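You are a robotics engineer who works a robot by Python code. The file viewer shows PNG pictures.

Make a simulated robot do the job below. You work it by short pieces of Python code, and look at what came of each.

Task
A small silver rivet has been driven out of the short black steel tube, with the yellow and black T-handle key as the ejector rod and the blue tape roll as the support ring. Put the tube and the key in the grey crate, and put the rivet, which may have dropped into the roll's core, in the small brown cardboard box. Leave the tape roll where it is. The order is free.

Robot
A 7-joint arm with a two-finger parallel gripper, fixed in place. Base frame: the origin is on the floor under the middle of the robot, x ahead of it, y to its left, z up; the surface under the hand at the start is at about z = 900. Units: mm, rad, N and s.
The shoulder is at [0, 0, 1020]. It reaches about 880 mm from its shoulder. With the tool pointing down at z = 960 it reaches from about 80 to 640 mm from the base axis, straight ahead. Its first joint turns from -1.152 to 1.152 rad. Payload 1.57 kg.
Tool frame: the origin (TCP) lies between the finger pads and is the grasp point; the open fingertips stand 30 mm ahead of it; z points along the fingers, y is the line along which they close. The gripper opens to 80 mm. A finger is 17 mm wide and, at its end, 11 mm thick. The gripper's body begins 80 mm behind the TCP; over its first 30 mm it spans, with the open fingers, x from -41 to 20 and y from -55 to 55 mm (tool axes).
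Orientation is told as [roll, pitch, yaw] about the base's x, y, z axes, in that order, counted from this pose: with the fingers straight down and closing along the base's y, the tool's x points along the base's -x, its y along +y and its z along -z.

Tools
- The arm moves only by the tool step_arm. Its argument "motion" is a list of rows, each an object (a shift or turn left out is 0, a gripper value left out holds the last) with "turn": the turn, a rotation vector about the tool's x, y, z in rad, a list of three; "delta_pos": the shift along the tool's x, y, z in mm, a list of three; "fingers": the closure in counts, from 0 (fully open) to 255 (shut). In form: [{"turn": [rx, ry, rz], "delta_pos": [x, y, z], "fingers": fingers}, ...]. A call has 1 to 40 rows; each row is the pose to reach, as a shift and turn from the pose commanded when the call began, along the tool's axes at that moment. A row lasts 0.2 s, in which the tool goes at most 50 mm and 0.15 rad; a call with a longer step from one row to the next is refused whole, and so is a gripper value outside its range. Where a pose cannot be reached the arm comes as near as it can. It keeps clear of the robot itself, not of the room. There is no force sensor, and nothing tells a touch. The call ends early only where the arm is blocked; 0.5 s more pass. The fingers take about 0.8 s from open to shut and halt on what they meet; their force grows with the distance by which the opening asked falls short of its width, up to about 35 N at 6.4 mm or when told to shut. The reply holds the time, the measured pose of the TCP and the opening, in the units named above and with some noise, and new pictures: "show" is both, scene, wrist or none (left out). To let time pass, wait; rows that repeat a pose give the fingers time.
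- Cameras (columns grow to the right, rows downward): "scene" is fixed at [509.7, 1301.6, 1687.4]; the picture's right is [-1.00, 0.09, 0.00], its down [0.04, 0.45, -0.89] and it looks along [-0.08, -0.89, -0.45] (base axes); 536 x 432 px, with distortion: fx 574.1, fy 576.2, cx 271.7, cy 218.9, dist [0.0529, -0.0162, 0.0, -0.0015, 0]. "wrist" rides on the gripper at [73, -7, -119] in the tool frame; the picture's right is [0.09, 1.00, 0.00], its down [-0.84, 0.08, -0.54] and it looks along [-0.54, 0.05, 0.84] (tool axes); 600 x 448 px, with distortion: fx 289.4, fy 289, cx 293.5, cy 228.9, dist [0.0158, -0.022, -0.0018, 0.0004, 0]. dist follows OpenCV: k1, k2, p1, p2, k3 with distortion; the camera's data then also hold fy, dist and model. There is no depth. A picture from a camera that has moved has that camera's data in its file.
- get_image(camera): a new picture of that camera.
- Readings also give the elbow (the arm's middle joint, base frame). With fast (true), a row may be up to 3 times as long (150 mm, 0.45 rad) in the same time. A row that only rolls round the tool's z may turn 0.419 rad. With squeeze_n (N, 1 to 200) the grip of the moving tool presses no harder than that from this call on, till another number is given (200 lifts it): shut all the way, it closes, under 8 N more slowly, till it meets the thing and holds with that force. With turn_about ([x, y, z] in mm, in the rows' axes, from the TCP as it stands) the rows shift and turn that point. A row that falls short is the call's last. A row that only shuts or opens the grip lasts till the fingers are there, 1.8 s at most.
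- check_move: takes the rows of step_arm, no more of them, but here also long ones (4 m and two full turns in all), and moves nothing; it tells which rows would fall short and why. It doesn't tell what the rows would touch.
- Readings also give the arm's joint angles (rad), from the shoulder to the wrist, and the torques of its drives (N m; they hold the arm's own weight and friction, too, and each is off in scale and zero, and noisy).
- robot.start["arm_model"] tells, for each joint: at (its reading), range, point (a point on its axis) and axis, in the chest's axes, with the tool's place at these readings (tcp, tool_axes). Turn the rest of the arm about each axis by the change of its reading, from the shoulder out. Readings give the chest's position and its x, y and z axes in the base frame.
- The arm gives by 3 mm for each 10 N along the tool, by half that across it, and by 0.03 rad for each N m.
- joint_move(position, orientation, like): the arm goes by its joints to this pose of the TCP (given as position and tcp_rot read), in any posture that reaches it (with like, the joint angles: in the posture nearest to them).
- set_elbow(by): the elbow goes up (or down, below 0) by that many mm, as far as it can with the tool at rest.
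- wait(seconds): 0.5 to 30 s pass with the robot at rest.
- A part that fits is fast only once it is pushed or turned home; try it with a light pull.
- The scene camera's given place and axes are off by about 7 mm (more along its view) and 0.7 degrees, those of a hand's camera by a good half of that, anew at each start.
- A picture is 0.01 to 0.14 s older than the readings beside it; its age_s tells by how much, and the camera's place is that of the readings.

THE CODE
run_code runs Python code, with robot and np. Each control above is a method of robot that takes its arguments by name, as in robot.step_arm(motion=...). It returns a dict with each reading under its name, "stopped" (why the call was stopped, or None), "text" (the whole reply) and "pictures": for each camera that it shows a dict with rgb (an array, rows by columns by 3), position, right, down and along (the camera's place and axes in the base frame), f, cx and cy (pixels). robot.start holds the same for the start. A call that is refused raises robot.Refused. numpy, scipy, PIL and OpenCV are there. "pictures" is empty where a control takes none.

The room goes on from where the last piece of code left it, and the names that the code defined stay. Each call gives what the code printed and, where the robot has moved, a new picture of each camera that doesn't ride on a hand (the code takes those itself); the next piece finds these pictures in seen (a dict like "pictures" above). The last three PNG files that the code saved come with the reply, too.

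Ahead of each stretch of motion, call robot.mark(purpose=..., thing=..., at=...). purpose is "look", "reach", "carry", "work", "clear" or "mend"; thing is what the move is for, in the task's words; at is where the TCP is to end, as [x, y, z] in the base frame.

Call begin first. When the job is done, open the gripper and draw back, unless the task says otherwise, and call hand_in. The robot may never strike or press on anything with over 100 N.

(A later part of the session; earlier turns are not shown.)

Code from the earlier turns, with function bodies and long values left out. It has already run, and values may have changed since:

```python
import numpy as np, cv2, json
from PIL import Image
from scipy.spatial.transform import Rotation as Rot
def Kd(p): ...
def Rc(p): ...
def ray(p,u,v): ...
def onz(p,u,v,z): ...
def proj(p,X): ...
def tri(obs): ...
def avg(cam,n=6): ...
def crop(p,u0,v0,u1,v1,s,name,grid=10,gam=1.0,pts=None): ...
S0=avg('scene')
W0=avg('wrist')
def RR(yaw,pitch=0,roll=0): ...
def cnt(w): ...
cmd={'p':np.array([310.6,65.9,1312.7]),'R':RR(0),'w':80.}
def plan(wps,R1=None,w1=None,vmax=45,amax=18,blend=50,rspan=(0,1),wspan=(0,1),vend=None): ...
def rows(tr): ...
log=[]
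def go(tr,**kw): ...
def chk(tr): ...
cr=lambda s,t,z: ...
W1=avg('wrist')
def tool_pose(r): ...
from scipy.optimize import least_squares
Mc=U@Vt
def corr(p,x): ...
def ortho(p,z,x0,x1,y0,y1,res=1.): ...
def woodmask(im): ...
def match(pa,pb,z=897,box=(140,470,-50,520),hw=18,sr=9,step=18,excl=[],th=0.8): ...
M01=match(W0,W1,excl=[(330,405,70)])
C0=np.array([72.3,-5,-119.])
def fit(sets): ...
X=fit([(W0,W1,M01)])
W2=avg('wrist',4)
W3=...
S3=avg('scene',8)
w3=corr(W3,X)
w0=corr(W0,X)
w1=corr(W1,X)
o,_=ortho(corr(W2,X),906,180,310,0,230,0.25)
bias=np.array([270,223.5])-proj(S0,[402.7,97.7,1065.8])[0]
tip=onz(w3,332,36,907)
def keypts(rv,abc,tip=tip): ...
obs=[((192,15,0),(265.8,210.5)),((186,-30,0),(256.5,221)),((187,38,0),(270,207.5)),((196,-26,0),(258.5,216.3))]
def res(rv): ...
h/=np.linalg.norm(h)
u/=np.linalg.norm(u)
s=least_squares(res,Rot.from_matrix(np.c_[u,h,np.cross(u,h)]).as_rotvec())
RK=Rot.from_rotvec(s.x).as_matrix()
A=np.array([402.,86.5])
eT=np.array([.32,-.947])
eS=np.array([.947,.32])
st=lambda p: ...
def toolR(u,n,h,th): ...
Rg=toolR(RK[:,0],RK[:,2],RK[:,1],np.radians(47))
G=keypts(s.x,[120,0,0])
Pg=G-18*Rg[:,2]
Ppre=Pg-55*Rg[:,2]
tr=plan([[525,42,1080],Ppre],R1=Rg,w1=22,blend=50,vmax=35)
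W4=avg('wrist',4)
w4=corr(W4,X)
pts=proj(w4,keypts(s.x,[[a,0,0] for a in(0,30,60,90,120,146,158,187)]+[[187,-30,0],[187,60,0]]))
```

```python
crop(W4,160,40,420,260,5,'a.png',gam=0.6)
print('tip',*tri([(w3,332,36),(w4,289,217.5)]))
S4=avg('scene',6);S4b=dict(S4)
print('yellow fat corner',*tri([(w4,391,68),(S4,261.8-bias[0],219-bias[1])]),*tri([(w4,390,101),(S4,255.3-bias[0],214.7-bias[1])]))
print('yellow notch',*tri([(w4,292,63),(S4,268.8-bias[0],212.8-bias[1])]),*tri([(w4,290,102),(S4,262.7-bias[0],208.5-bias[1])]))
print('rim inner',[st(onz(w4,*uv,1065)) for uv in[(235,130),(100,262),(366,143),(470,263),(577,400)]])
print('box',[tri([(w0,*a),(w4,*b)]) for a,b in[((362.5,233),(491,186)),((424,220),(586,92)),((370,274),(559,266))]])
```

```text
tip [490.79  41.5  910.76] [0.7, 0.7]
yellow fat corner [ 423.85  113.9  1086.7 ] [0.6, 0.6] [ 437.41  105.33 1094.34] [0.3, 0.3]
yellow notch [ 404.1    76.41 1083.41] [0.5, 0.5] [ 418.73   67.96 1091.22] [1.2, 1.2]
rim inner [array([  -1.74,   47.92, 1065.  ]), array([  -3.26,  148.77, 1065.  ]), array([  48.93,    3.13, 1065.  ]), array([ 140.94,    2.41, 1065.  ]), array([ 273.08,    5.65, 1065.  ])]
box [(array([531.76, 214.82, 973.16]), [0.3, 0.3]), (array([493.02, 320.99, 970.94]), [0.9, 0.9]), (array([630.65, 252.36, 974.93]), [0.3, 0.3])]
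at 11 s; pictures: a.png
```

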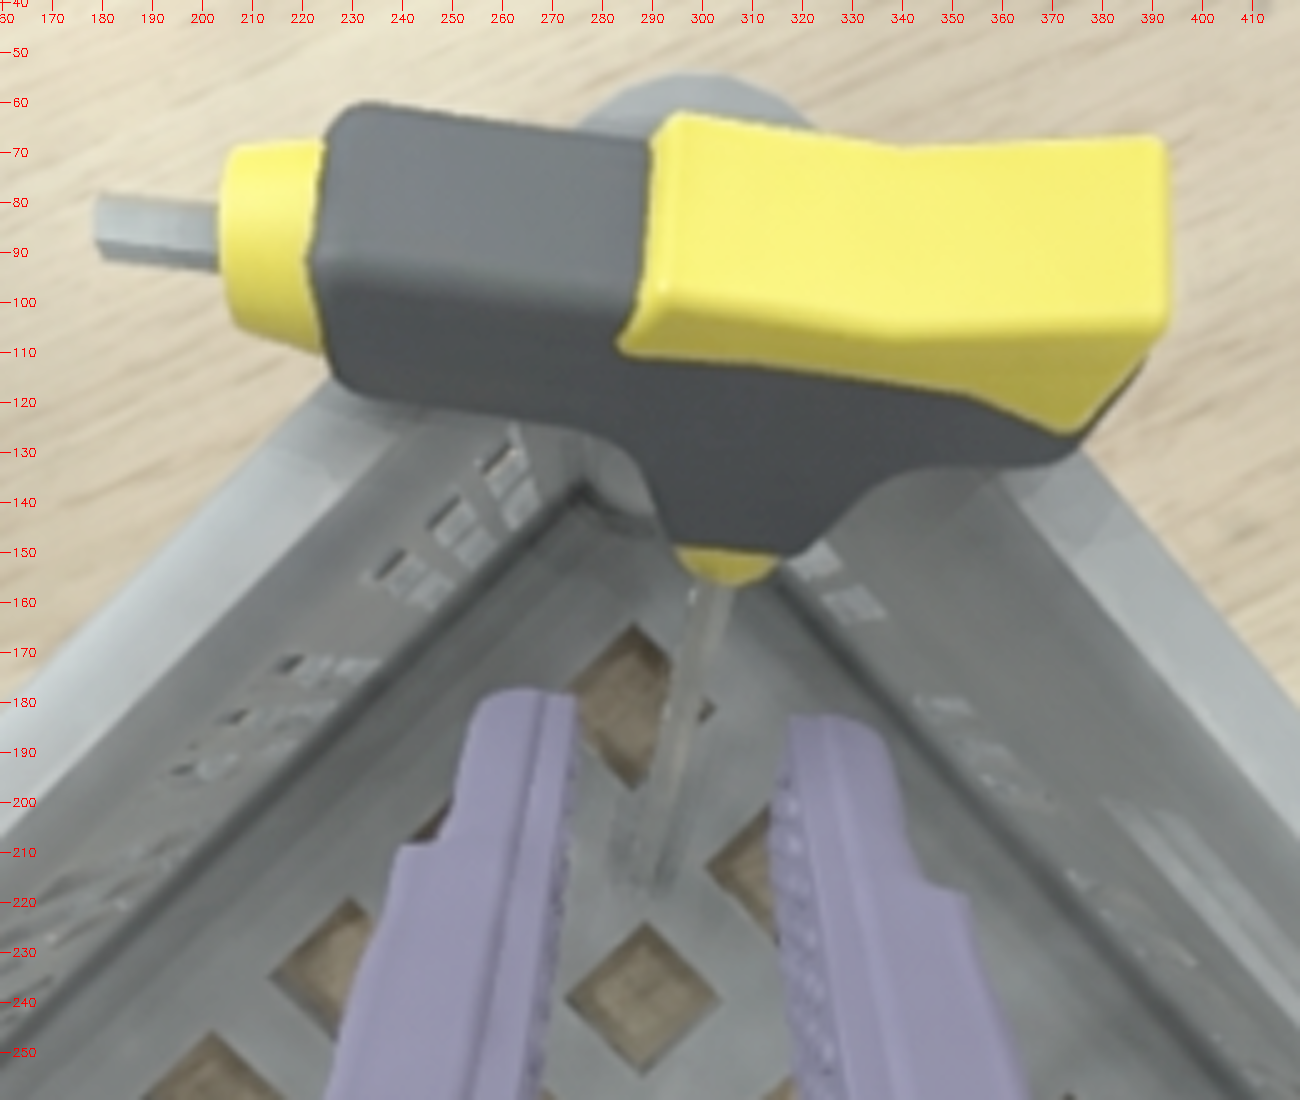

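```python
def kp(x,abc): return keypts(x[:3],abc,x[3:6])
def res(x):
    o=[]
    for abc,uv,wt in [((0,0,0),(288.5,217.5),1),((187.5,60,0),(179,84.5),1),((146,0,7.5),(304.5,157),1),((202,-30.5,8),(391,102),.5),((202,-30.5,-8),(390.5,68.5),.5),((199,13,-8),(293,64),.5),((199,13,8),(290.5,100),.5)]:
        o+=list((proj(w4,kp(x,abc))[0]-uv)*wt)
    o+=list((proj(w3,kp(x,(0,0,0)))[0]-(332,36))*.7)
    o+=list((kp(x,(202,-30.5,0))-[430.6,109.6,1090.5])/3)
    return np.array(o)
s2=least_squares(res,np.r_[s.x,tip]);RK=Rot.from_rotvec(s2.x[:3]).as_matrix();print(s2.fun,s2.x[3:],RK.T)
Rg=toolR(RK[:,0],RK[:,2],RK[:,1],np.radians(47))
print('turn from now',np.degrees(Rot.from_matrix(cmd['R'].T@Rg).as_rotvec()))
for a in(114,120):
    G=kp(s2.x,[a,0,0]);Pg=G-18*Rg[:,2];print(a,G,st(G),'shift in tool',cmd['R'].T@(Pg-cmd['p']))
    print([st(Pg+Rg@np.array([8.5,y,z]))[:2] for y,z in[(20,30),(-20,30),(26,0),(-26,0)]])
# camera-derived TCP against the command
def camtcp(W): 
    R=Rc(W).T@Mc; return W['position']-R@C0
print(camtcp(W4)-cmd['p'],camtcp(W3)-cr(0,0,0)*0-np.array([568.4,47.56,1000]),camtcp(W2)-[232,200.5,929])
```

```text
[-0.61 -0.71  1.79  0.87 -1.21  1.79  1.22 -0.26  1.05  0.2  -1.78 -0.81
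 -1.81 -2.59  0.22 -0.09  0.36  0.02  0.6 ] [490.22  41.26 908.93] [[-0.37  0.21  0.91]
 [-0.5  -0.87 -0.  ]
 [ 0.78 -0.46  0.42]]
turn from now [ 1.12 -0.26  0.88]
114 [ 448.57   64.96 1012.37] [  37.21   35.3  1012.37] shift in tool [-3.23  3.15 57.73]
[array([44.08, 12.79]), array([14.03, 39.16]), array([55.97, 17.39]), array([16.91, 51.68])]
120 [ 446.38   66.2  1017.81] [  35.53   33.42 1017.81] shift in tool [ 1.18  3.3  53.66]
[array([42.4, 10.9]), array([12.35, 37.28]), array([54.3, 15.5]), array([15.23, 49.79])]
[-0.59  0.48 -0.33] [-0.81 -1.12 -2.04] [-0.28 -0.65  0.81]
at 11 s; pictures: none, as the robot has not moved
```

```python
G=kp(s2.x,[118,0,0]);Pg=G-18*Rg[:,2]
robot.mark(purpose='mend',thing='yellow and black T-handle key',at=[float(v) for v in Pg])
tr=plan([Pg-30*Rg[:,2],Pg],R1=Rg,w1=18,blend=15,amax=8,vend=5,rspan=(0,.6),wspan=(0,.3))
tr.append((tr[-1][0],tr[-1][1],0))
r=go(tr)
W5=avg('wrist',4);w5=corr(W5,X)
pts=proj(w5,kp(s2.x,[[a,0,0] for a in(0,30,60,90,120,146,158,187)]+[[187,-30,0],[187,60,0]]))
crop(W5,0,0,600,448,2,'a.png',grid=50,pts=pts,gam=0.7)
```

```text
7 rows; cmd [ 452.95   62.34 1032.67] | stopped None
t: 13.1
position: [452.6, 62.9, 1033.5]
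tcp_rot: [0.004, 0.383, -0.525]
grip_width: 4.1
joint angles: [-0.04, 0.595, 0.063, 1.232, 0.202, 1.578, 0.532]
joint torques: [-0.08, -11.31, -7.54, -3.51, 0.23, 0.23, -0.01]
elbow: [238.5, 10.0, 1301.9]
joints allow a turn about the tool's z of: [2.443, -3.491]
chest position: [-1.1, 0.7, 1020.2]
chest axes: [[1.0, 0.0, 0.0], [0.0, 1.0, 0.0], [0.0, 0.0, 1.0]]
at 13 s; pictures: scene, a.png
```

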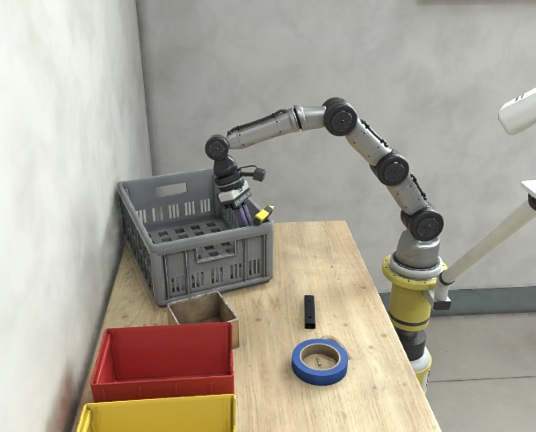

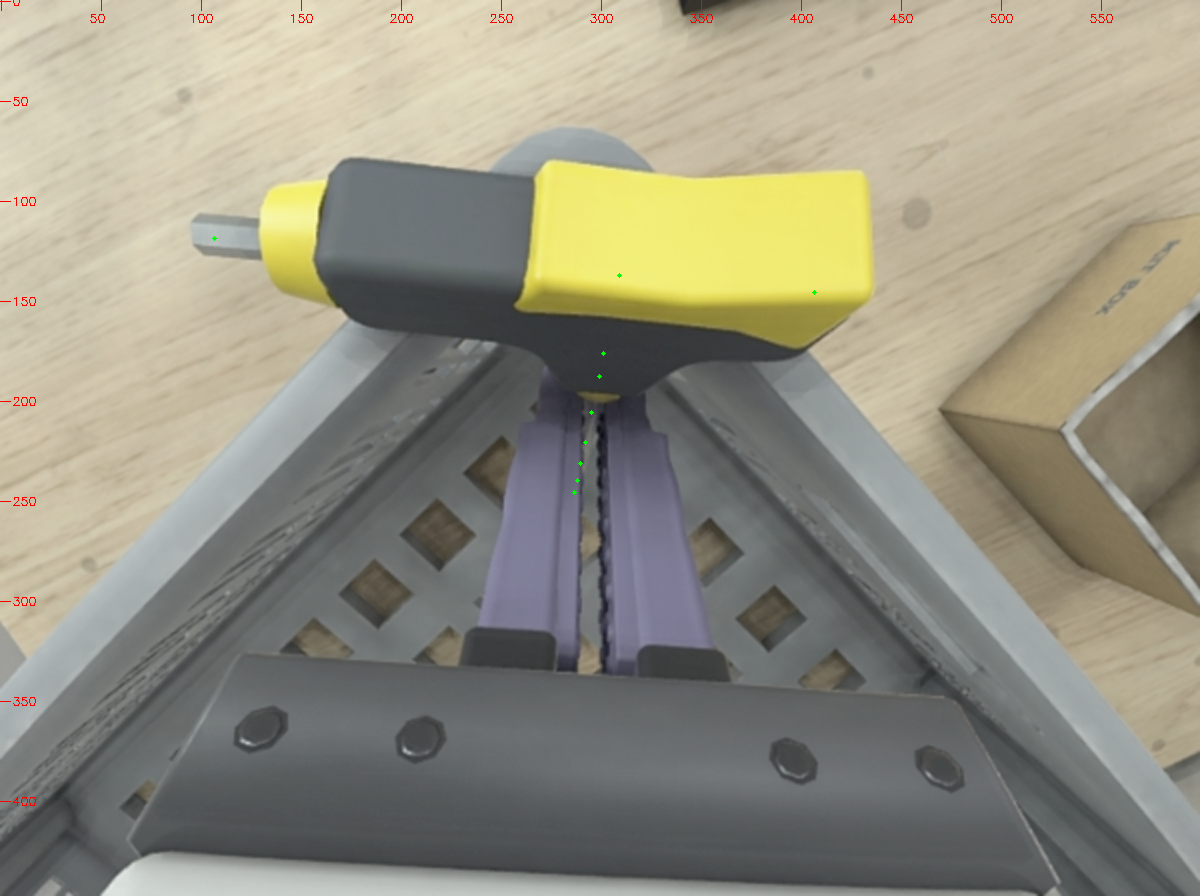

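```python
keyT=(kp(s2.x,[[0,0,0],[118,0,0],[200,-31,-9],[200,-31,9],[176,-31,-9],[187,62,0],[177,38,-9],[197,38,-9]])-Pg)@Rg
body=np.array([[x,y,z] for x in(-41,20) for y in(-58,58) for z in(-80,-110)]+[[105,y,-135] for y in(-25,15)]+[[80,y,-108] for y in(-25,15)]+[[70,0,-175]]+[[42*np.cos(a),42*np.sin(a),z] for a in np.arange(0,6.3,.5) for z in(-130,-160,-190,-221)])
def clear(tr,sets):
    for p,R,w in tr:
        o=[]
        for P in sets:
            Q=np.array([st(q) for q in p+P@R.T]);d=np.minimum.reduce([Q[:,0]+2,276-Q[:,0],Q[:,1]-4,372-Q[:,1]])
            o.append((round(float(np.maximum(d,Q[:,2]-1067).min())),round(float(Q[:,2].min()))))
        print(st(p),o)
yawT=np.arctan2(eT[1],eT[0]);Rf=RR(yawT,-0.65)
Pf=cr(162.5,205,921.5)-18*Rf[:,2]
tr=plan([Pg+np.array([12,-7,14]),cr(112,118,1022),Pf+[0,0,20]],R1=Rf,blend=[12,60],vmax=22,amax=7,rspan=(.05,.92))
clear(tr,[keyT[:1],keyT[2:],body]);chk(tr);clear([(Pf,Rf,0)],[keyT[:1],keyT[2:],body]);chk([(Pf,Rf,0)])
```

```text
[  43.01   42.03 1036.48] [(70, 913), (2, 1069), (46, 1095)]
[  49.49   49.39 1043.43] [(78, 920), (9, 1076), (52, 1102)]
[  61.92   63.1  1041.81] [(93, 920), (8, 1072), (56, 1103)]
[  75.73   78.24 1036.34] [(109, 920), (12, 1061), (49, 1102)]
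[  86.87   90.56 1031.68] [(120, 923), (14, 1051), (46, 1101)]
[  96.15  101.32 1026.69] [(129, 927), (23, 1040), (45, 1101)]
[ 104.44  111.4  1021.21] [(135, 932), (31, 1029), (49, 1093)]
[ 112.22  121.27 1015.13] [(139, 937), (40, 1017), (36, 1084)]
[ 119.81  131.32 1008.28] [(130, 942), (49, 1005), (17, 1073)]
[ 127.61  142.1  1000.22] [(111, 947), (60, 992), (11, 1061)]
[136.34 154.74 989.91] [(93, 950), (72, 977), (-10, 1041)]
[146.06 169.37 977.22] [(75, 948), (85, 961), (1, 1018)]
[154.53 182.13 966.12] [(62, 940), (90, 949), (13, 1004)]
[159.97 190.33 958.98] [(53, 933), (85, 942), (21, 997)]
[162.37 193.95 955.83] [(50, 930), (83, 938), (25, 993)]
every row is in reach
[162.37 193.95 935.83] [(50, 910), (83, 918), (23, 973)]
every row is in reach
at 13 s; pictures: scene
```

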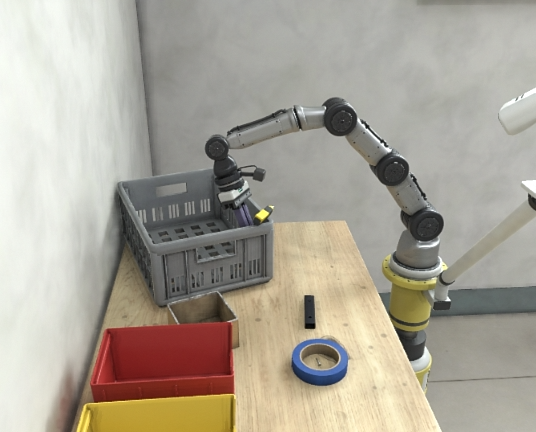

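```python
Pf=cr(162.5,214,921.5)-18*Rf[:,2]
tr=plan([Pg+np.array([12,-7,14]),cr(150,192,1022),Pf+[0,0,18]],R1=Rf,blend=[12,55],vmax=24,amax=7,rspan=(.05,.98))
clear(tr,[keyT[:1],keyT[2:],body]);chk(tr);clear([(Pf,Rf,0)],[keyT[:1],keyT[2:],body]);chk([(Pf,Rf,0)])
```

```text
[  43.02   42.05 1036.5 ] [(70, 913), (2, 1069), (46, 1095)]
[  49.27   49.58 1043.69] [(78, 920), (9, 1076), (52, 1102)]
[  60.33   64.8  1044.04] [(92, 922), (9, 1075), (59, 1104)]
[  73.8    83.92 1040.72] [(106, 922), (18, 1067), (54, 1104)]
[  86.41  101.8  1037.62] [(120, 926), (14, 1059), (56, 1106)]
[  97.08  116.94 1034.99] [(130, 932), (24, 1050), (53, 1108)]
[ 106.92  130.9  1032.57] [(138, 940), (34, 1042), (53, 1106)]
[ 116.48  144.47 1030.22] [(129, 948), (44, 1034), (54, 1100)]
[ 126.14  158.08 1027.01] [(105, 957), (55, 1025), (45, 1093)]
[ 136.03  171.69 1020.41] [(84, 963), (68, 1013), (36, 1082)]
[ 146.07  184.93 1008.09] [(64, 964), (81, 996), (23, 1063)]
[154.65 195.36 988.86] [(50, 956), (92, 973), (28, 1033)]
[159.21 200.12 970.97] [(44, 944), (86, 954), (31, 1010)]
[161.41 202.09 959.08] [(42, 933), (84, 942), (33, 997)]
[162.37 202.94 953.83] [(41, 928), (83, 936), (34, 991)]
every row is in reach
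[162.37 202.94 935.83] [(41, 910), (83, 918), (32, 973)]
every row is in reach
at 13 s; pictures: scene
```

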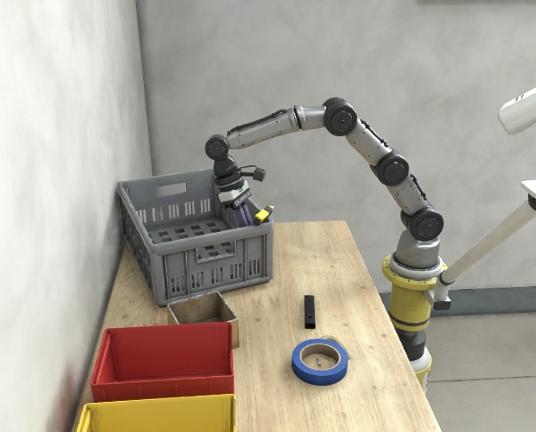

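```python
robot.mark(purpose='mend',thing='yellow and black T-handle key',at=[float(v) for v in Pf])
Rm=Rg@Rot.from_rotvec(0.85*Rot.from_matrix(Rg.T@Rf).as_rotvec()).as_matrix()
tr=plan([Pg+np.array([12,-7,14]),cr(135,170,1026),cr(152,194,1004)],R1=Rm,blend=[12,30],vmax=24,amax=7,rspan=(.05,1))
clear(tr,[keyT[:1],keyT[2:],body])
r=go(tr)
W6=avg('wrist',4);w6=corr(W6,X)
pts=proj(w6,cmd['p']+keyT@cmd['R'].T)
crop(W6,0,0,600,448,2,'a.png',grid=50,pts=pts,gam=0.7)
```

```text
[  42.98   42.   1036.43] [(70, 913), (2, 1069), (46, 1095)]
[  49.08   49.33 1043.57] [(78, 920), (9, 1076), (52, 1102)]
[  59.95   64.18 1044.17] [(91, 922), (9, 1074), (59, 1105)]
[  73.08   82.7  1040.98] [(106, 924), (17, 1066), (54, 1106)]
[  83.97   98.05 1038.35] [(117, 929), (11, 1058), (53, 1108)]
[  93.57  111.59 1036.02] [(126, 935), (20, 1050), (54, 1110)]
[ 102.77  124.56 1033.79] [(133, 943), (30, 1042), (50, 1106)]
[ 112.12  137.75 1031.52] [(133, 952), (40, 1034), (53, 1100)]
[ 122.27  152.06 1028.8 ] [(110, 961), (52, 1026), (39, 1094)]
[ 134.1   168.75 1022.52] [(85, 968), (66, 1014), (35, 1084)]
[ 143.71  182.32 1014.  ] [(68, 966), (78, 1003), (22, 1072)]
[ 149.42  190.38 1007.18] [(59, 962), (84, 996), (29, 1063)]
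[ 151.88  193.85 1004.  ] [(56, 959), (86, 992), (32, 1060)]
13 rows; cmd [ 608.02  -48.58 1004.  ] | stopped None
t: 16.2
position: [607.2, -47.6, 1003.6]
tcp_rot: [-0.054, -0.499, -1.122]
grip_width: 4.0
joint angles: [-0.093, 0.784, 0.07, 1.0, -0.522, 1.206, 1.396]
joint torques: [-0.16, -13.19, -9.19, -4.75, -0.4, 0.03, -0.06]
elbow: [287.2, 27.4, 1251.8]
joints allow a turn about the tool's z of: [1.571, -4.363]
chest position: [-1.1, 0.7, 1020.2]
chest axes: [[1.0, 0.0, 0.0], [0.0, 1.0, 0.0], [0.0, 0.0, 1.0]]
at 16 s; pictures: scene, a.png
```

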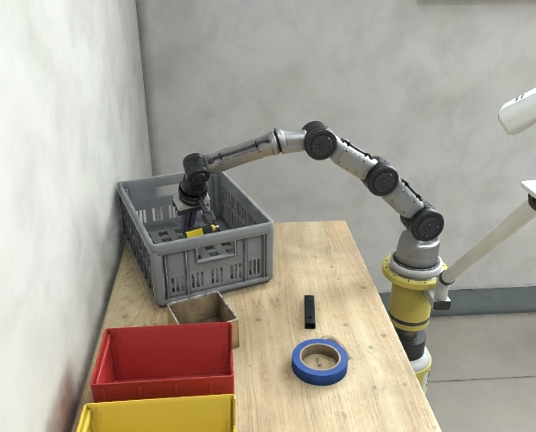

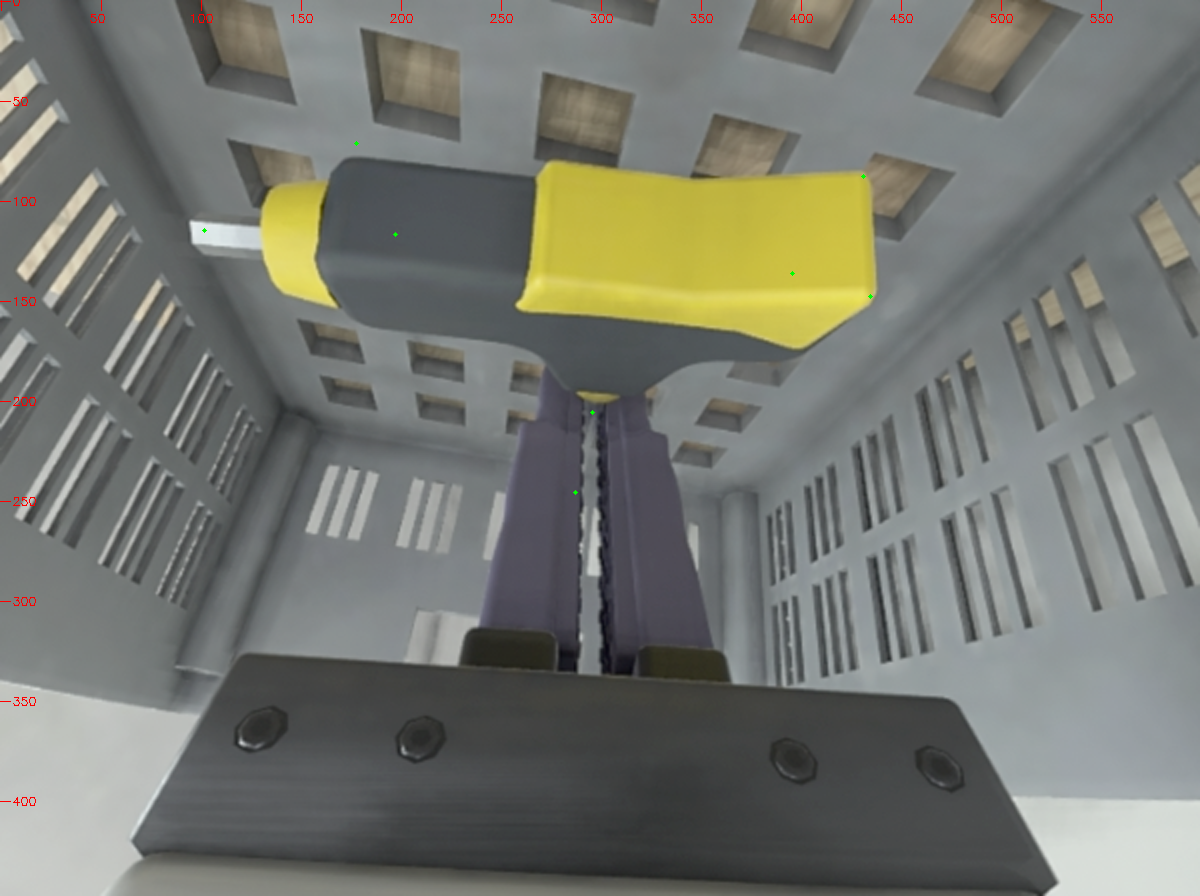

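```python
for z in(903,906,909):
    print(z,[st(onz(w6,*uv,z))[:2] for uv in[(179.5,14),(229.5,25),(270.5,36),(316,47),(356.5,57),(399.5,67),(207.5,196.5),(231.5,201)]])
tr=plan([Pf+[0,-1,28],Pf],R1=Rf,blend=20,vmax=20,amax=7,vend=3,rspan=(0,.7))
clear(tr,[keyT[:1],keyT[2:],body])
```

```text
903 [array([ 73.45, 167.41]), array([100.4 , 167.03]), array([123.18, 167.65]), array([149.28, 167.7 ]), array([173.32, 167.85]), array([199.57, 167.68]), array([ 73.31, 344.8 ]), array([ 98.96, 345.29])]
906 [array([ 74.56, 165.75]), array([101.04, 165.37]), array([123.41, 165.99]), array([149.05, 166.03]), array([172.67, 166.18]), array([198.45, 166.02]), array([ 74.42, 340.01]), array([ 99.62, 340.49])]
909 [array([ 75.67, 164.09]), array([101.67, 163.72]), array([123.64, 164.32]), array([148.82, 164.37]), array([172.02, 164.51]), array([197.34, 164.35]), array([ 75.53, 335.22]), array([100.28, 335.69])]
[153.01 194.96 999.55] [(54, 955), (88, 988), (33, 1055)]
[155.51 197.44 989.64] [(50, 949), (91, 977), (34, 1041)]
[158.9  200.75 975.6 ] [(45, 943), (88, 960), (33, 1019)]
[161.   202.61 962.91] [(41, 936), (84, 946), (34, 1001)]
[161.97 203.25 952.46] [(41, 926), (83, 935), (34, 990)]
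[162.27 203.23 944.43] [(41, 918), (83, 927), (32, 982)]
[162.34 203.05 938.89] [(41, 913), (83, 921), (32, 976)]
[162.37 202.94 935.83] [(41, 910), (83, 918), (32, 973)]
at 16 s; pictures: none, as the robot has not moved
```

```python
Pf=cr(161,214,923)-18*Rf[:,2]
robot.mark(purpose='mend',thing='yellow and black T-handle key',at=[float(v) for v in Pf])
tr=plan([Pf+[0,-1,28],Pf],R1=Rf,blend=20,vmax=20,amax=7,vend=3,rspan=(0,.7))
r=go(tr)
robot.mark(purpose='clear',thing='yellow and black T-handle key',at=[float(v) for v in Pf])
r=go([(Pf,Rf,24)])
W7=avg('wrist',4);w7=corr(W7,X)
crop(W7,0,0,600,448,2,'a.png',grid=50,gam=0.7)
```

```text
8 rows; cmd [619.46 -54.32 937.33] | stopped None
t: 18.0
position: [620.6, -53.6, 941.5]
tcp_rot: [0.003, -0.651, -1.247]
grip_width: 4.0
joint angles: [-0.126, 0.834, 0.162, 1.035, -0.737, 1.089, 1.719]
joint torques: [-0.72, -10.74, -6.23, -2.44, 0.13, -0.36, 0.06]
elbow: [306.1, 40.1, 1218.4]
joints allow a turn about the tool's z of: [1.222, -4.712]
chest position: [-1.2, 0.7, 1020.2]
chest axes: [[1.0, 0.0, 0.0001], [0.0, 1.0, 0.0], [-0.0001, 0.0, 1.0]]
1 rows; cmd [619.46 -54.32 937.33] | stopped None
t: 18.6
position: [621.6, -52.3, 940.5]
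tcp_rot: [0.012, -0.659, -1.25]
grip_width: 23.5
joint angles: [-0.129, 0.836, 0.164, 1.033, -0.744, 1.082, 1.728]
joint torques: [1.0, -10.73, -6.0, -1.47, 0.2, 0.57, 0.0]
elbow: [304.3, 39.6, 1221.1]
joints allow a turn about the tool's z of: [1.222, -4.712]
chest position: [-1.1, 0.7, 1020.2]
chest axes: [[1.0, 0.0, 0.0], [0.0, 1.0, 0.0], [0.0, 0.0, 1.0]]
at 19 s; pictures: scene, a.png
```

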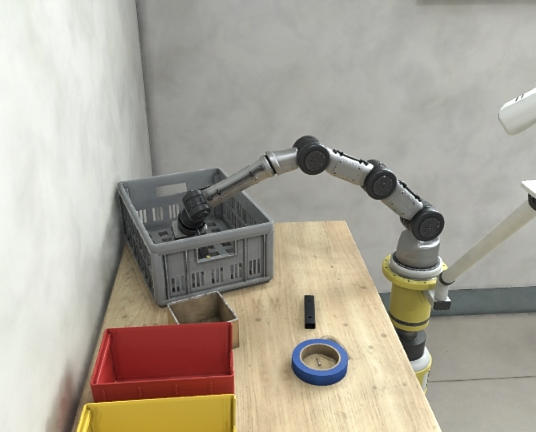

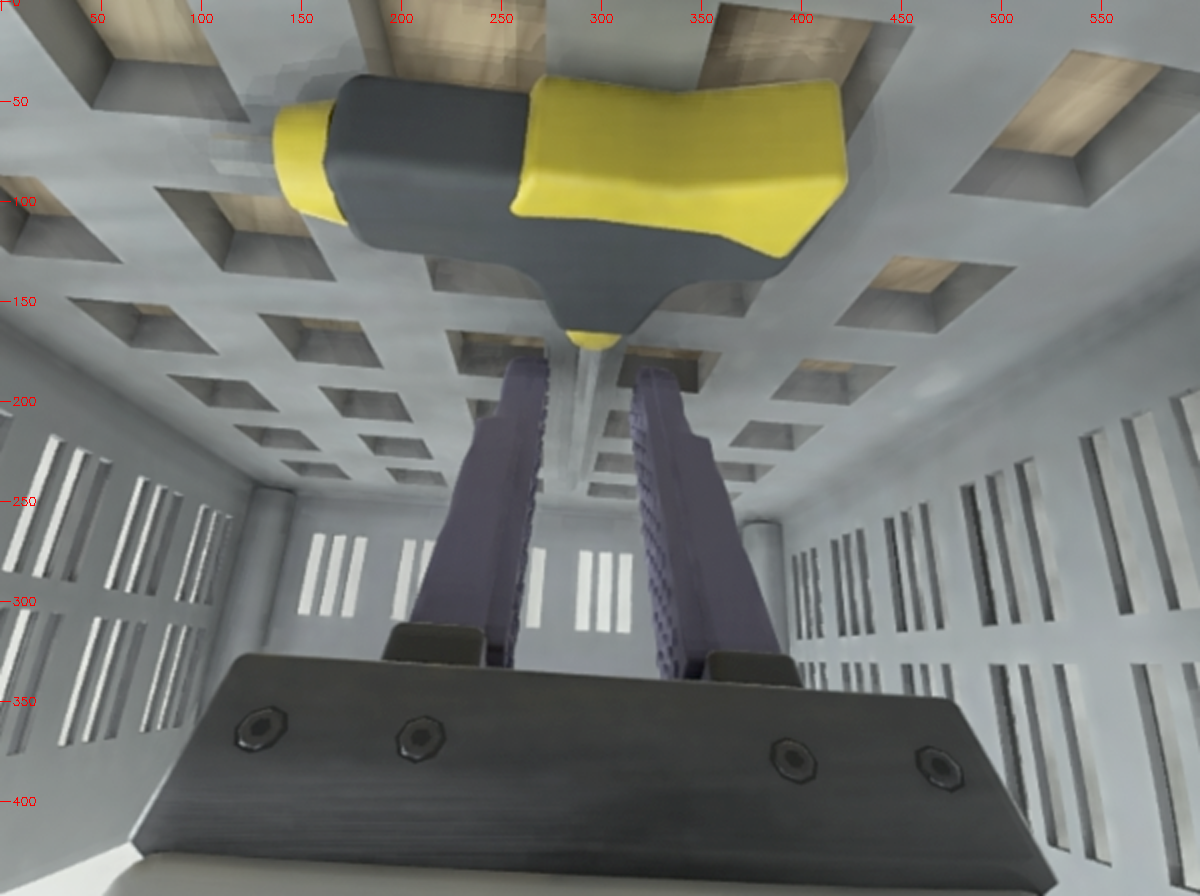

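```python
tips=[(40.05,[(223,174.5),(224.3,200),(368,187.5),(361.7,211)]),(24.05,[(251.5,176.5),(252.3,202),(339.8,185.3),(335,210)]),(11.15,[(275,178.7),None,(317.5,182.7),None])]
M12=match(W1,W2,z=897,box=(140,330,-20,420),excl=[(330,405,70),(240,200,70)],th=.8);print(len(M12))
M05=match(W0,W5,z=897,box=(200,480,-100,330),th=.75);M04=match(W0,W4,z=897,box=(200,480,-100,330),th=.75);print(len(M04),len(M05))
def fit(sets,tab=None):
    def res(x):
        o=[]
        for pa,pb,M in sets:
            a,b=corr(pa,x),corr(pb,x)
            for ua,ub in M: o+=list((onz(a,*ua,x[6])-onz(b,*ub,x[6]))[:2]/1.5)
        tc=dict(W0);tc['position']=C0+x[:3];tc['right'],tc['down'],tc['along']=Rot.from_rotvec(x[3:6]).as_matrix()@Mc
        for hw,uv in tips:
            P=proj(tc,[[s_*x[7],y,30] for y in(-hw-x[8],hw+x[8]) for s_ in(1,-1)])
            for p_,q_ in zip(P,uv):
                if q_ is not None:o+=list((p_-q_)/0.5)
        o+=list(x[:3]/3)+list(x[3:6]/0.006)+[(x[7]-8.5)/1,x[8]/1]
        if tab:o.append((x[6]-tab)/.3)
        return np.array(o)
    s=least_squares(res,np.r_[np.zeros(6),897,8.5,0],loss='soft_l1',x_scale=[1,1,1,.003,.003,.003,1,1,1])
    print('t',s.x[:3],'rot deg',np.degrees(s.x[3:6]),'table',s.x[6:],'cost',s.cost,'sd',np.sqrt(np.diag(np.linalg.inv(s.jac.T@s.jac))));return s.x
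sets=[(W0,W1,M01),(W1,W2,M12),(W0,W4,M04),(W0,W5,M05)]
Xa=fit(sets);Xb=fit(sets,899.7)
for x in(Xa,Xb):
    a,b=corr(W0,x),corr(W1,x)
    print([tri([(a,*ua),(b,*ub)])[0] for ua,ub in [((368.8,107.4),(267.9,262.1)),((405.3,116.6),(340.7,275)),((482.5,124.2),(489,278.3))]])
yt=np.radians(82.4-180)
tr=plan([cr(160,203,1010),cr(125,150,1135),[328,220,1130],[325.6,222.7,985]],R1=RR(yt),w1=46,blend=[40,60,90],rspan=(.03,.4),wspan=(.2,.7))
fing=np.array([[x,y,30] for x in(-9,9) for y in(-35,35)])
def clear(tr,sets):
    for p,R,w in tr:
        o=[]
        for P in sets:
            Q=np.array([st(q) for q in p+P@R.T]);di=np.minimum.reduce([Q[:,0]+2,276-Q[:,0],Q[:,1]-4,372-Q[:,1]]);d=np.maximum(di,-di-14)
            o.append((round(float(np.maximum(d,Q[:,2]-1070).min())),round(float(Q[:,2].min()))))
        print(st(p),o)
clear(tr,[fing,body]);chk(tr)
```

```text
28
29 15
t [ 3.27 -2.76 -3.94] rot deg [0.41 0.02 0.45] table [901.53   8.12   1.2 ] cost 20.554732072684132 sd [0.54 0.23 0.82 0.   0.   0.   0.78 0.15 0.2 ]
t [ 2.37 -2.63 -2.46] rot deg [0.36 0.03 0.4 ] table [900.06   8.04   0.92] cost 22.958381344718852 sd [0.36 0.21 0.51 0.   0.   0.   0.46 0.14 0.14]
[array([318.68, 191.23, 917.31]), array([326.68, 255.76, 918.01]), array([327.99, 398.86, 905.82])]
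[array([319.15, 191.26, 915.98]), array([327.2 , 255.73, 916.69]), array([328.67, 398.77, 904.43])]
[160.73 202.93 947.44] [(80, 918), (32, 985)]
[160.34 202.85 973.96] [(81, 944), (34, 1013)]
[ 156.89  198.18 1013.15] [(84, 982), (32, 1062)]
[ 150.82  189.12 1042.28] [(90, 1010), (47, 1104)]
[ 144.14  179.02 1066.23] [(97, 1034), (68, 1132)]
[ 137.45  168.81 1089.52] [(102, 1057), (92, 1160)]
[ 128.17  153.38 1111.79] [(94, 1080), (117, 1187)]
[ 112.3   124.5  1130.14] [(79, 1100), (139, 1209)]
[  92.81   86.65 1133.95] [(59, 1104), (144, 1214)]
[  73.37   48.35 1133.31] [(33, 1103), (143, 1213)]
[  53.93   10.06 1132.67] [(33, 1103), (143, 1213)]
[  34.5   -28.24 1132.03] [(32, 1102), (142, 1212)]
[  15.06  -66.53 1131.39] [(33, 1101), (141, 1211)]
[  -4.1  -104.3  1125.43] [(71, 1095), (135, 1205)]
[ -19.89 -135.5  1101.59] [(102, 1072), (112, 1182)]
[ -27.29 -150.22 1062.39] [(117, 1032), (78, 1142)]
[ -28.41 -152.59 1021.63] [(119, 992), (80, 1102)]
[ -28.67 -153.2   995.11] [(120, 965), (81, 1075)]
[ -28.77 -153.43  985.  ] [(120, 955), (81, 1065)]
every row is in reach
at 19 s; pictures: scene
```

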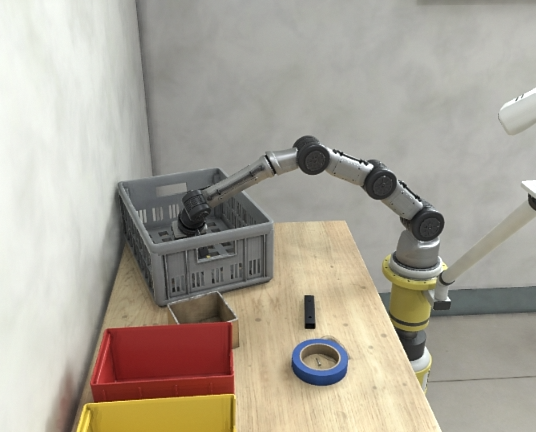

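```python
X=Xb
full=plan([cr(160,203,1010),cr(125,150,1135),[326,221,1130],[323.3,223.5,985]],R1=RR(yt),w1=46,blend=[40,60,90],rspan=(.03,.4),wspan=(.2,.7))
robot.mark(purpose='reach',thing='short black steel tube',at=[323.3,223.5,933])
r=go(full)
W8=avg('wrist',4);w8=corr(W8,X)
crop(W8,0,0,600,448,2,'a.png',grid=50,gam=0.8,pts=proj(w8,[[319.15,191.26,916],[327.2,255.73,916.7],[328.67,398.77,904.4]]))
```

```text
19 rows; cmd [323.3 223.5 985. ] | stopped None
t: 22.9
position: [324.8, 223.9, 985.0]
tcp_rot: [0.001, -0.005, -1.699]
grip_width: 46.0
joint angles: [-0.606, 0.175, 0.297, 1.73, -0.003, 0.942, 2.309]
joint torques: [-0.11, -7.49, -6.85, -3.65, 0.01, -0.15, -0.04]
elbow: [117.3, 85.3, 1352.2]
joints allow a turn about the tool's z of: [0.698, -5.236]
chest position: [-1.1, 0.7, 1020.2]
chest axes: [[1.0, 0.0, 0.0], [0.0, 1.0, 0.0], [0.0, 0.0, 1.0]]
at 23 s; pictures: scene, a.png
```

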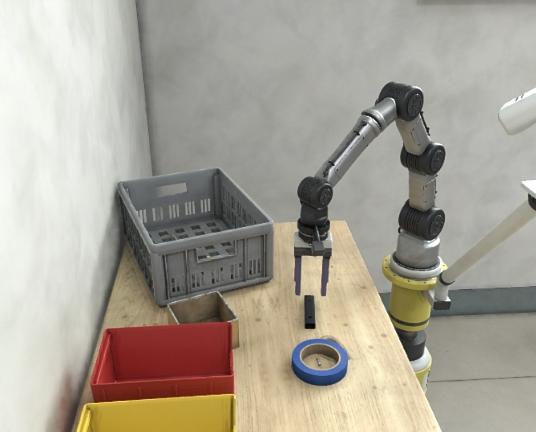

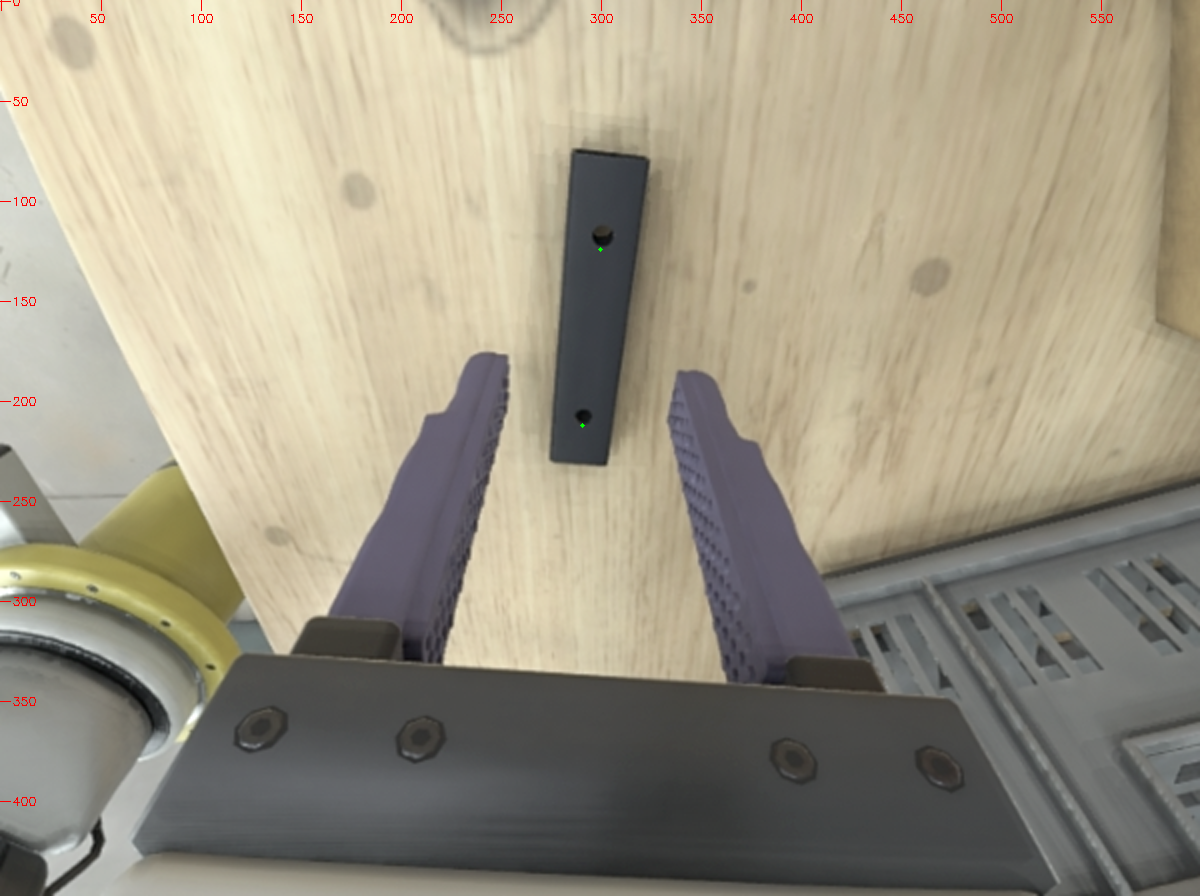

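```python
M08=match(corr(W0,X),w8,z=900,box=(170,480,60,340),th=.75,sr=10);M18=match(corr(W1,X),w8,z=900,box=(170,420,60,340),th=.75,sr=10);print(len(M08),len(M18))
print('mean shift',np.mean([onz(w8,*b,900)-onz(corr(W0,X),*a,900) for a,b in M08],0),np.mean([onz(w8,*b,900)-onz(corr(W1,X),*a,900) for a,b in M18],0))
sets2=sets+[(W0,W8,M08),(W1,W8,M18)]
Xc=fit(sets2);Xd=fit(sets2,900)
for x in(X,Xc,Xd):
    b=corr(W8,x);c=np.array([onz(b,*uv,x[6]+16) for uv in[(286,76),(324,80),(303.5,232),(274.7,230.5)]]);print(c.mean(0),c[:,:2].tolist() and np.linalg.norm(c[0]-c[1]),np.degrees(np.arctan2(*((c[0]+c[1]-c[2]-c[3])[[1,0]]))))
print(camtcp(W8)-cmd['p'])
```

```text
46 7
mean shift [ 0.17  2.85 -0.  ] [0.01 3.3  0.  ]
t [ 1.16 -2.64 -0.33] rot deg [ 0.34 -0.12  0.44] table [897.91   7.89   0.55] cost 52.5551573778874 sd [0.35 0.24 0.53 0.   0.   0.   0.49 0.15 0.17]
t [ 1.57 -2.76 -1.13] rot deg [ 0.38 -0.14  0.46] table [898.71   7.86   0.68] cost 57.287271523719824 sd [0.35 0.24 0.55 0.   0.   0.   0.5  0.17 0.17]
[323.87 227.69 916.06] 22.30842040779301 82.73886152504666
[324.2  226.54 913.91] 22.31305006861427 82.84765006729302
[324.18 226.78 914.71] 22.31602297131984 82.8810316341486
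[-0.2   2.68 -0.18]
at 23 s; pictures: none, as the robot has not moved
```

```python
Ws=[W0,W1,W2,W3,W4,W5,W6,W7,W8];rs=[robot.start,log[0],log[1],log[2],log[3],log[4],log[5],log[7],log[8]]
Cn=np.array([73,-7,-119.])
for W,rr in zip(Ws,rs):
    R=Rc(W).T@Mc;print(W['position']-R@Cn-rr['position'],rr['position'])
Am=np.vstack([np.c_[Rc(W).T@Mc,np.eye(3)] for W in Ws]);bm=np.concatenate([W['position']-rr['position'] for W,rr in zip(Ws,rs)])
sol=np.linalg.lstsq(np.vstack([Am,np.c_[np.eye(3),np.zeros((3,3))]*2]),np.r_[bm,Cn*2],rcond=None)[0];print(sol)
C0=sol[:3];B=sol[3:]
def corr(p,x):
    q=dict(p);R=Rc(p);q['position']=np.array(p['position'])+R.T@Mc@x[:3]-B
    R2=Rot.from_rotvec(x[3:6]).as_matrix()@R;q['right'],q['down'],q['along']=R2;return q
Xc=fit(sets2)
b=corr(W8,Xc);c=np.array([onz(b,*uv,Xc[6]+16) for uv in[(286,76),(324,80),(303.5,232),(274.7,230.5)]]);print(c.mean(0))
a,b=corr(W0,Xc),corr(W1,Xc)
print([tri([(a,*ua),(b,*ub)])[0] for ua,ub in [((368.8,107.4),(267.9,262.1)),((405.3,116.6),(340.7,275)),((482.5,124.2),(489,278.3))]])
```

```text
[ 0.26  1.76 -0.24] [310.7, 65.8, 1312.8]
[1.24 2.79 0.  ] [233.2, 205.4, 984.7]
[0.79 0.62 0.11] [231.7, 201.2, 929.7]
[-0.65  0.65 -0.04] [568.4, 47.9, 998.0]
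[ 1.21  3.67 -0.31] [468.4, 46.3, 1083.3]
[ 0.17  1.62 -0.05] [452.6, 62.9, 1033.5]
[1.73 0.57 0.57] [607.2, -47.6, 1003.6]
[-0.44  1.34  0.08] [621.6, -52.3, 940.5]
[ 0.19  1.32 -0.18] [324.8, 223.9, 985.0]
[  72.89   -6.84 -118.82    0.37    1.53    0.16]
t [ 1.1  -0.39 -1.48] rot deg [0.34 0.18 0.3 ] table [898.63   7.93   0.68] cost 21.39519747165541 sd [0.32 0.2  0.48 0.   0.   0.   0.43 0.14 0.14]
[325.14 224.59 914.63]
[array([320.37, 191.26, 914.35]), array([328.61, 255.8 , 914.97]), array([330.41, 398.92, 902.67])]
at 23 s; pictures: none, as the robot has not moved
```

```python
X=Xc
robot.mark(purpose='reach',thing='short black steel tube',at=[324.7,224.2,932])
tr=plan([[324.7,224.2,960],[324.7,224.2,932]],R1=RR(np.radians(82.7-180)),w1=38,blend=20,amax=10,vend=6,rspan=(0,.7))
tr.append((tr[-1][0],tr[-1][1],0))
r=go(tr)
W9=avg('wrist',4);crop(W9,0,0,600,448,2,'a.png',grid=50,gam=.8)
```

```text
6 rows; cmd [324.7 224.2 932. ] | stopped None
t: 24.6
position: [323.8, 223.6, 932.3]
tcp_rot: [0.0, 0.001, -1.704]
grip_width: 23.0
joint angles: [-0.604, 0.223, 0.37, 1.759, 0.002, 0.787, 2.304]
joint torques: [-0.3, -8.19, -6.97, -3.35, 0.06, -0.14, -0.01]
elbow: [140.4, 96.2, 1338.6]
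joints allow a turn about the tool's z of: [0.698, -5.236]
chest position: [-1.1, 0.7, 1020.2]
chest axes: [[1.0, 0.0, 0.0], [0.0, 1.0, 0.0], [0.0, 0.0, 1.0]]
at 25 s; pictures: scene, a.png
```

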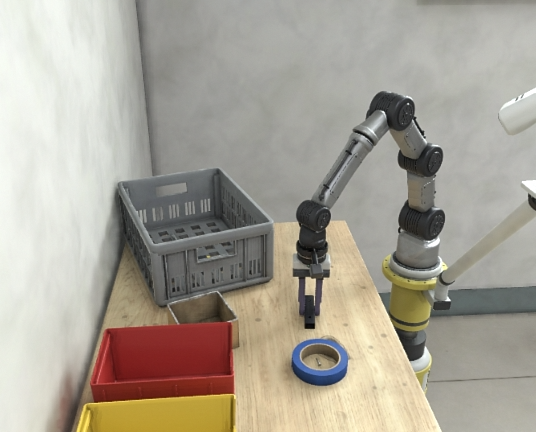

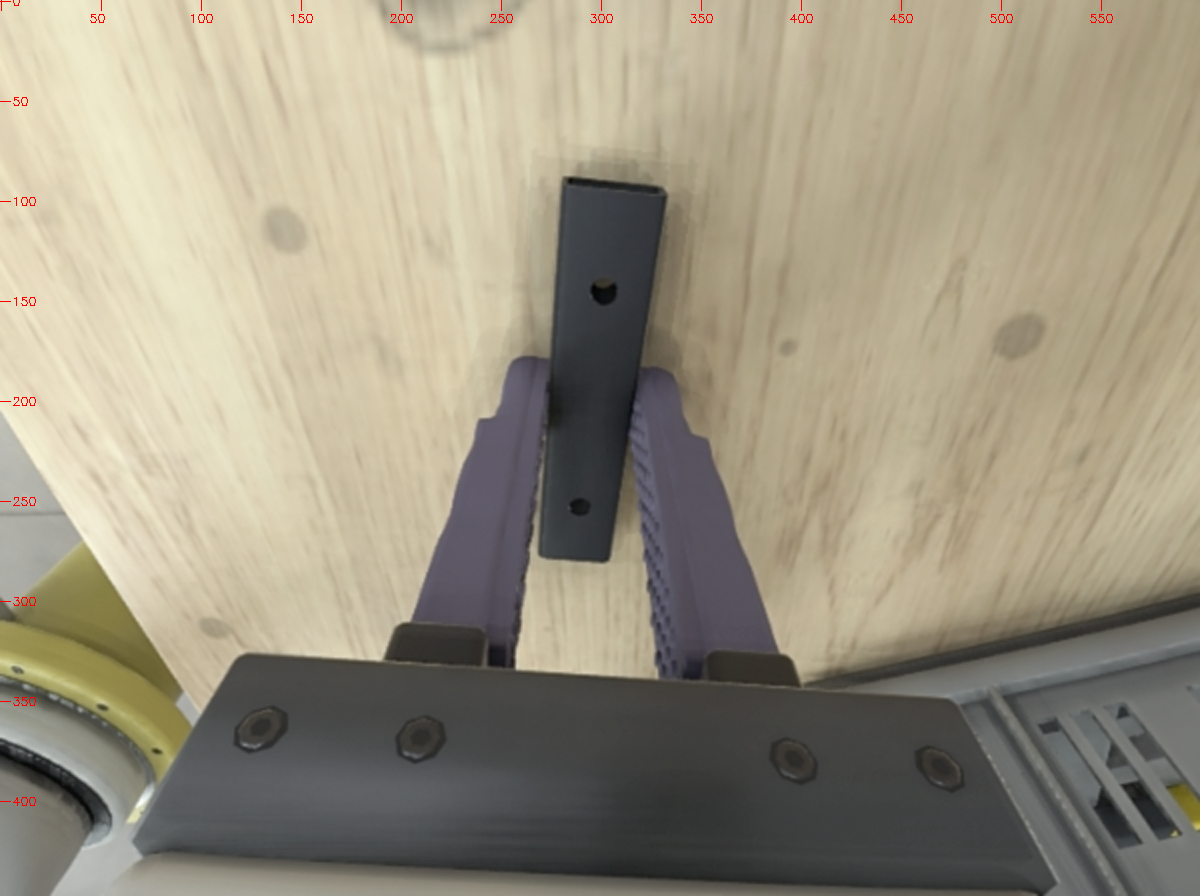

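```python
w7=corr(W7,X)
print('key stub, fat end, tip',[st(onz(w7,*uv,z)) for uv,z in[((105,75),921),((420,90),929),((288,245),914)]])
Pt=cr(104,236,944)
tr=plan([[328,219,1170],cr(88,165,1160),cr(104,236,1060),Pt],R1=RR(yawT),blend=[110,60,50],rspan=(.15,.7),vend=8)
tubeT=np.array([[x,y,z] for x in(-56,56) for y in(-12,12) for z in(17,32)])
clear(tr,[tubeT,body])
c=robot.check_move(motion=rows(tr))['text'];print(c)
```

```text
key stub, fat end, tip [array([ 99.29, 141.12, 921.  ]), array([189.38, 127.58, 929.  ]), array([165.27, 337.96, 914.  ])]
[ -29.07 -154.87  942.61] [(89, 911), (83, 1023)]
[ -28.9  -154.17  970.51] [(89, 939), (82, 1051)]
[ -28.64 -153.1  1012.96] [(88, 981), (81, 1093)]
[ -28.37 -152.   1057.07] [(86, 1025), (80, 1137)]
[ -26.48 -146.49 1100.67] [(81, 1069), (111, 1181)]
[ -19.29 -126.64 1138.91] [(60, 1107), (149, 1219)]
[  -6.41  -91.45 1161.2 ] [(59, 1129), (171, 1241)]
[   8.62  -50.56 1166.78] [(65, 1135), (177, 1247)]
[  23.85   -9.19 1165.54] [(64, 1134), (176, 1246)]
[  39.08   32.18 1164.23] [(62, 1132), (174, 1244)]
[  54.31   73.54 1162.91] [(61, 1131), (173, 1243)]
[  69.52  114.91 1161.43] [(59, 1129), (171, 1241)]
[  83.32  155.09 1150.58] [(73, 1119), (161, 1231)]
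[  93.18  188.91 1124.49] [(83, 1092), (134, 1204)]
[  99.11  214.49 1089.11] [(89, 1057), (99, 1169)]
[ 102.82  230.96 1049.5 ] [(85, 1017), (59, 1129)]
[ 103.91  235.78 1013.36] [(80, 981), (48, 1093)]
[103.92 235.81 984.48] [(80, 952), (48, 1064)]
[103.92 235.81 963.3 ] [(80, 931), (48, 1043)]
[103.92 235.81 949.81] [(80, 918), (48, 1030)]
[103.92 235.81 944.  ] [(80, 912), (48, 1024)]
every row is in reach
at 25 s; pictures: scene
```

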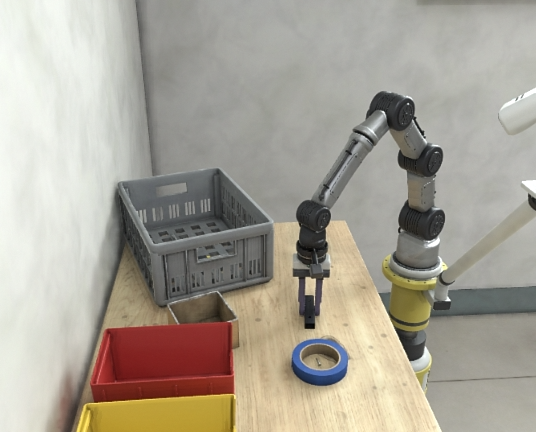

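```python
robot.mark(purpose='carry',thing='short black steel tube',at=[float(v) for v in Pt])
r=go(tr)
W10=avg('wrist',4);crop(W10,0,0,600,448,2,'a.png',grid=50,gam=.7)
```

```text
21 rows; cmd [ 576.01 -103.71  944.  ] | stopped None
t: 29.3
position: [576.5, -103.4, 945.6]
tcp_rot: [-0.003, 0.002, -1.245]
grip_width: 23.0
joint angles: [0.176, 0.803, 0.162, 0.927, 0.0, 1.253, 1.068]
joint torques: [0.04, -13.74, -9.14, -4.54, -0.06, -0.04, -0.08]
elbow: [297.6, -52.9, 1231.0]
joints allow a turn about the tool's z of: [1.92, -4.014]
chest position: [-1.1, 0.7, 1020.2]
chest axes: [[1.0, 0.0, 0.0], [0.0, 1.0, 0.0], [0.0, 0.0, 1.0]]
at 29 s; pictures: scene, a.png
```

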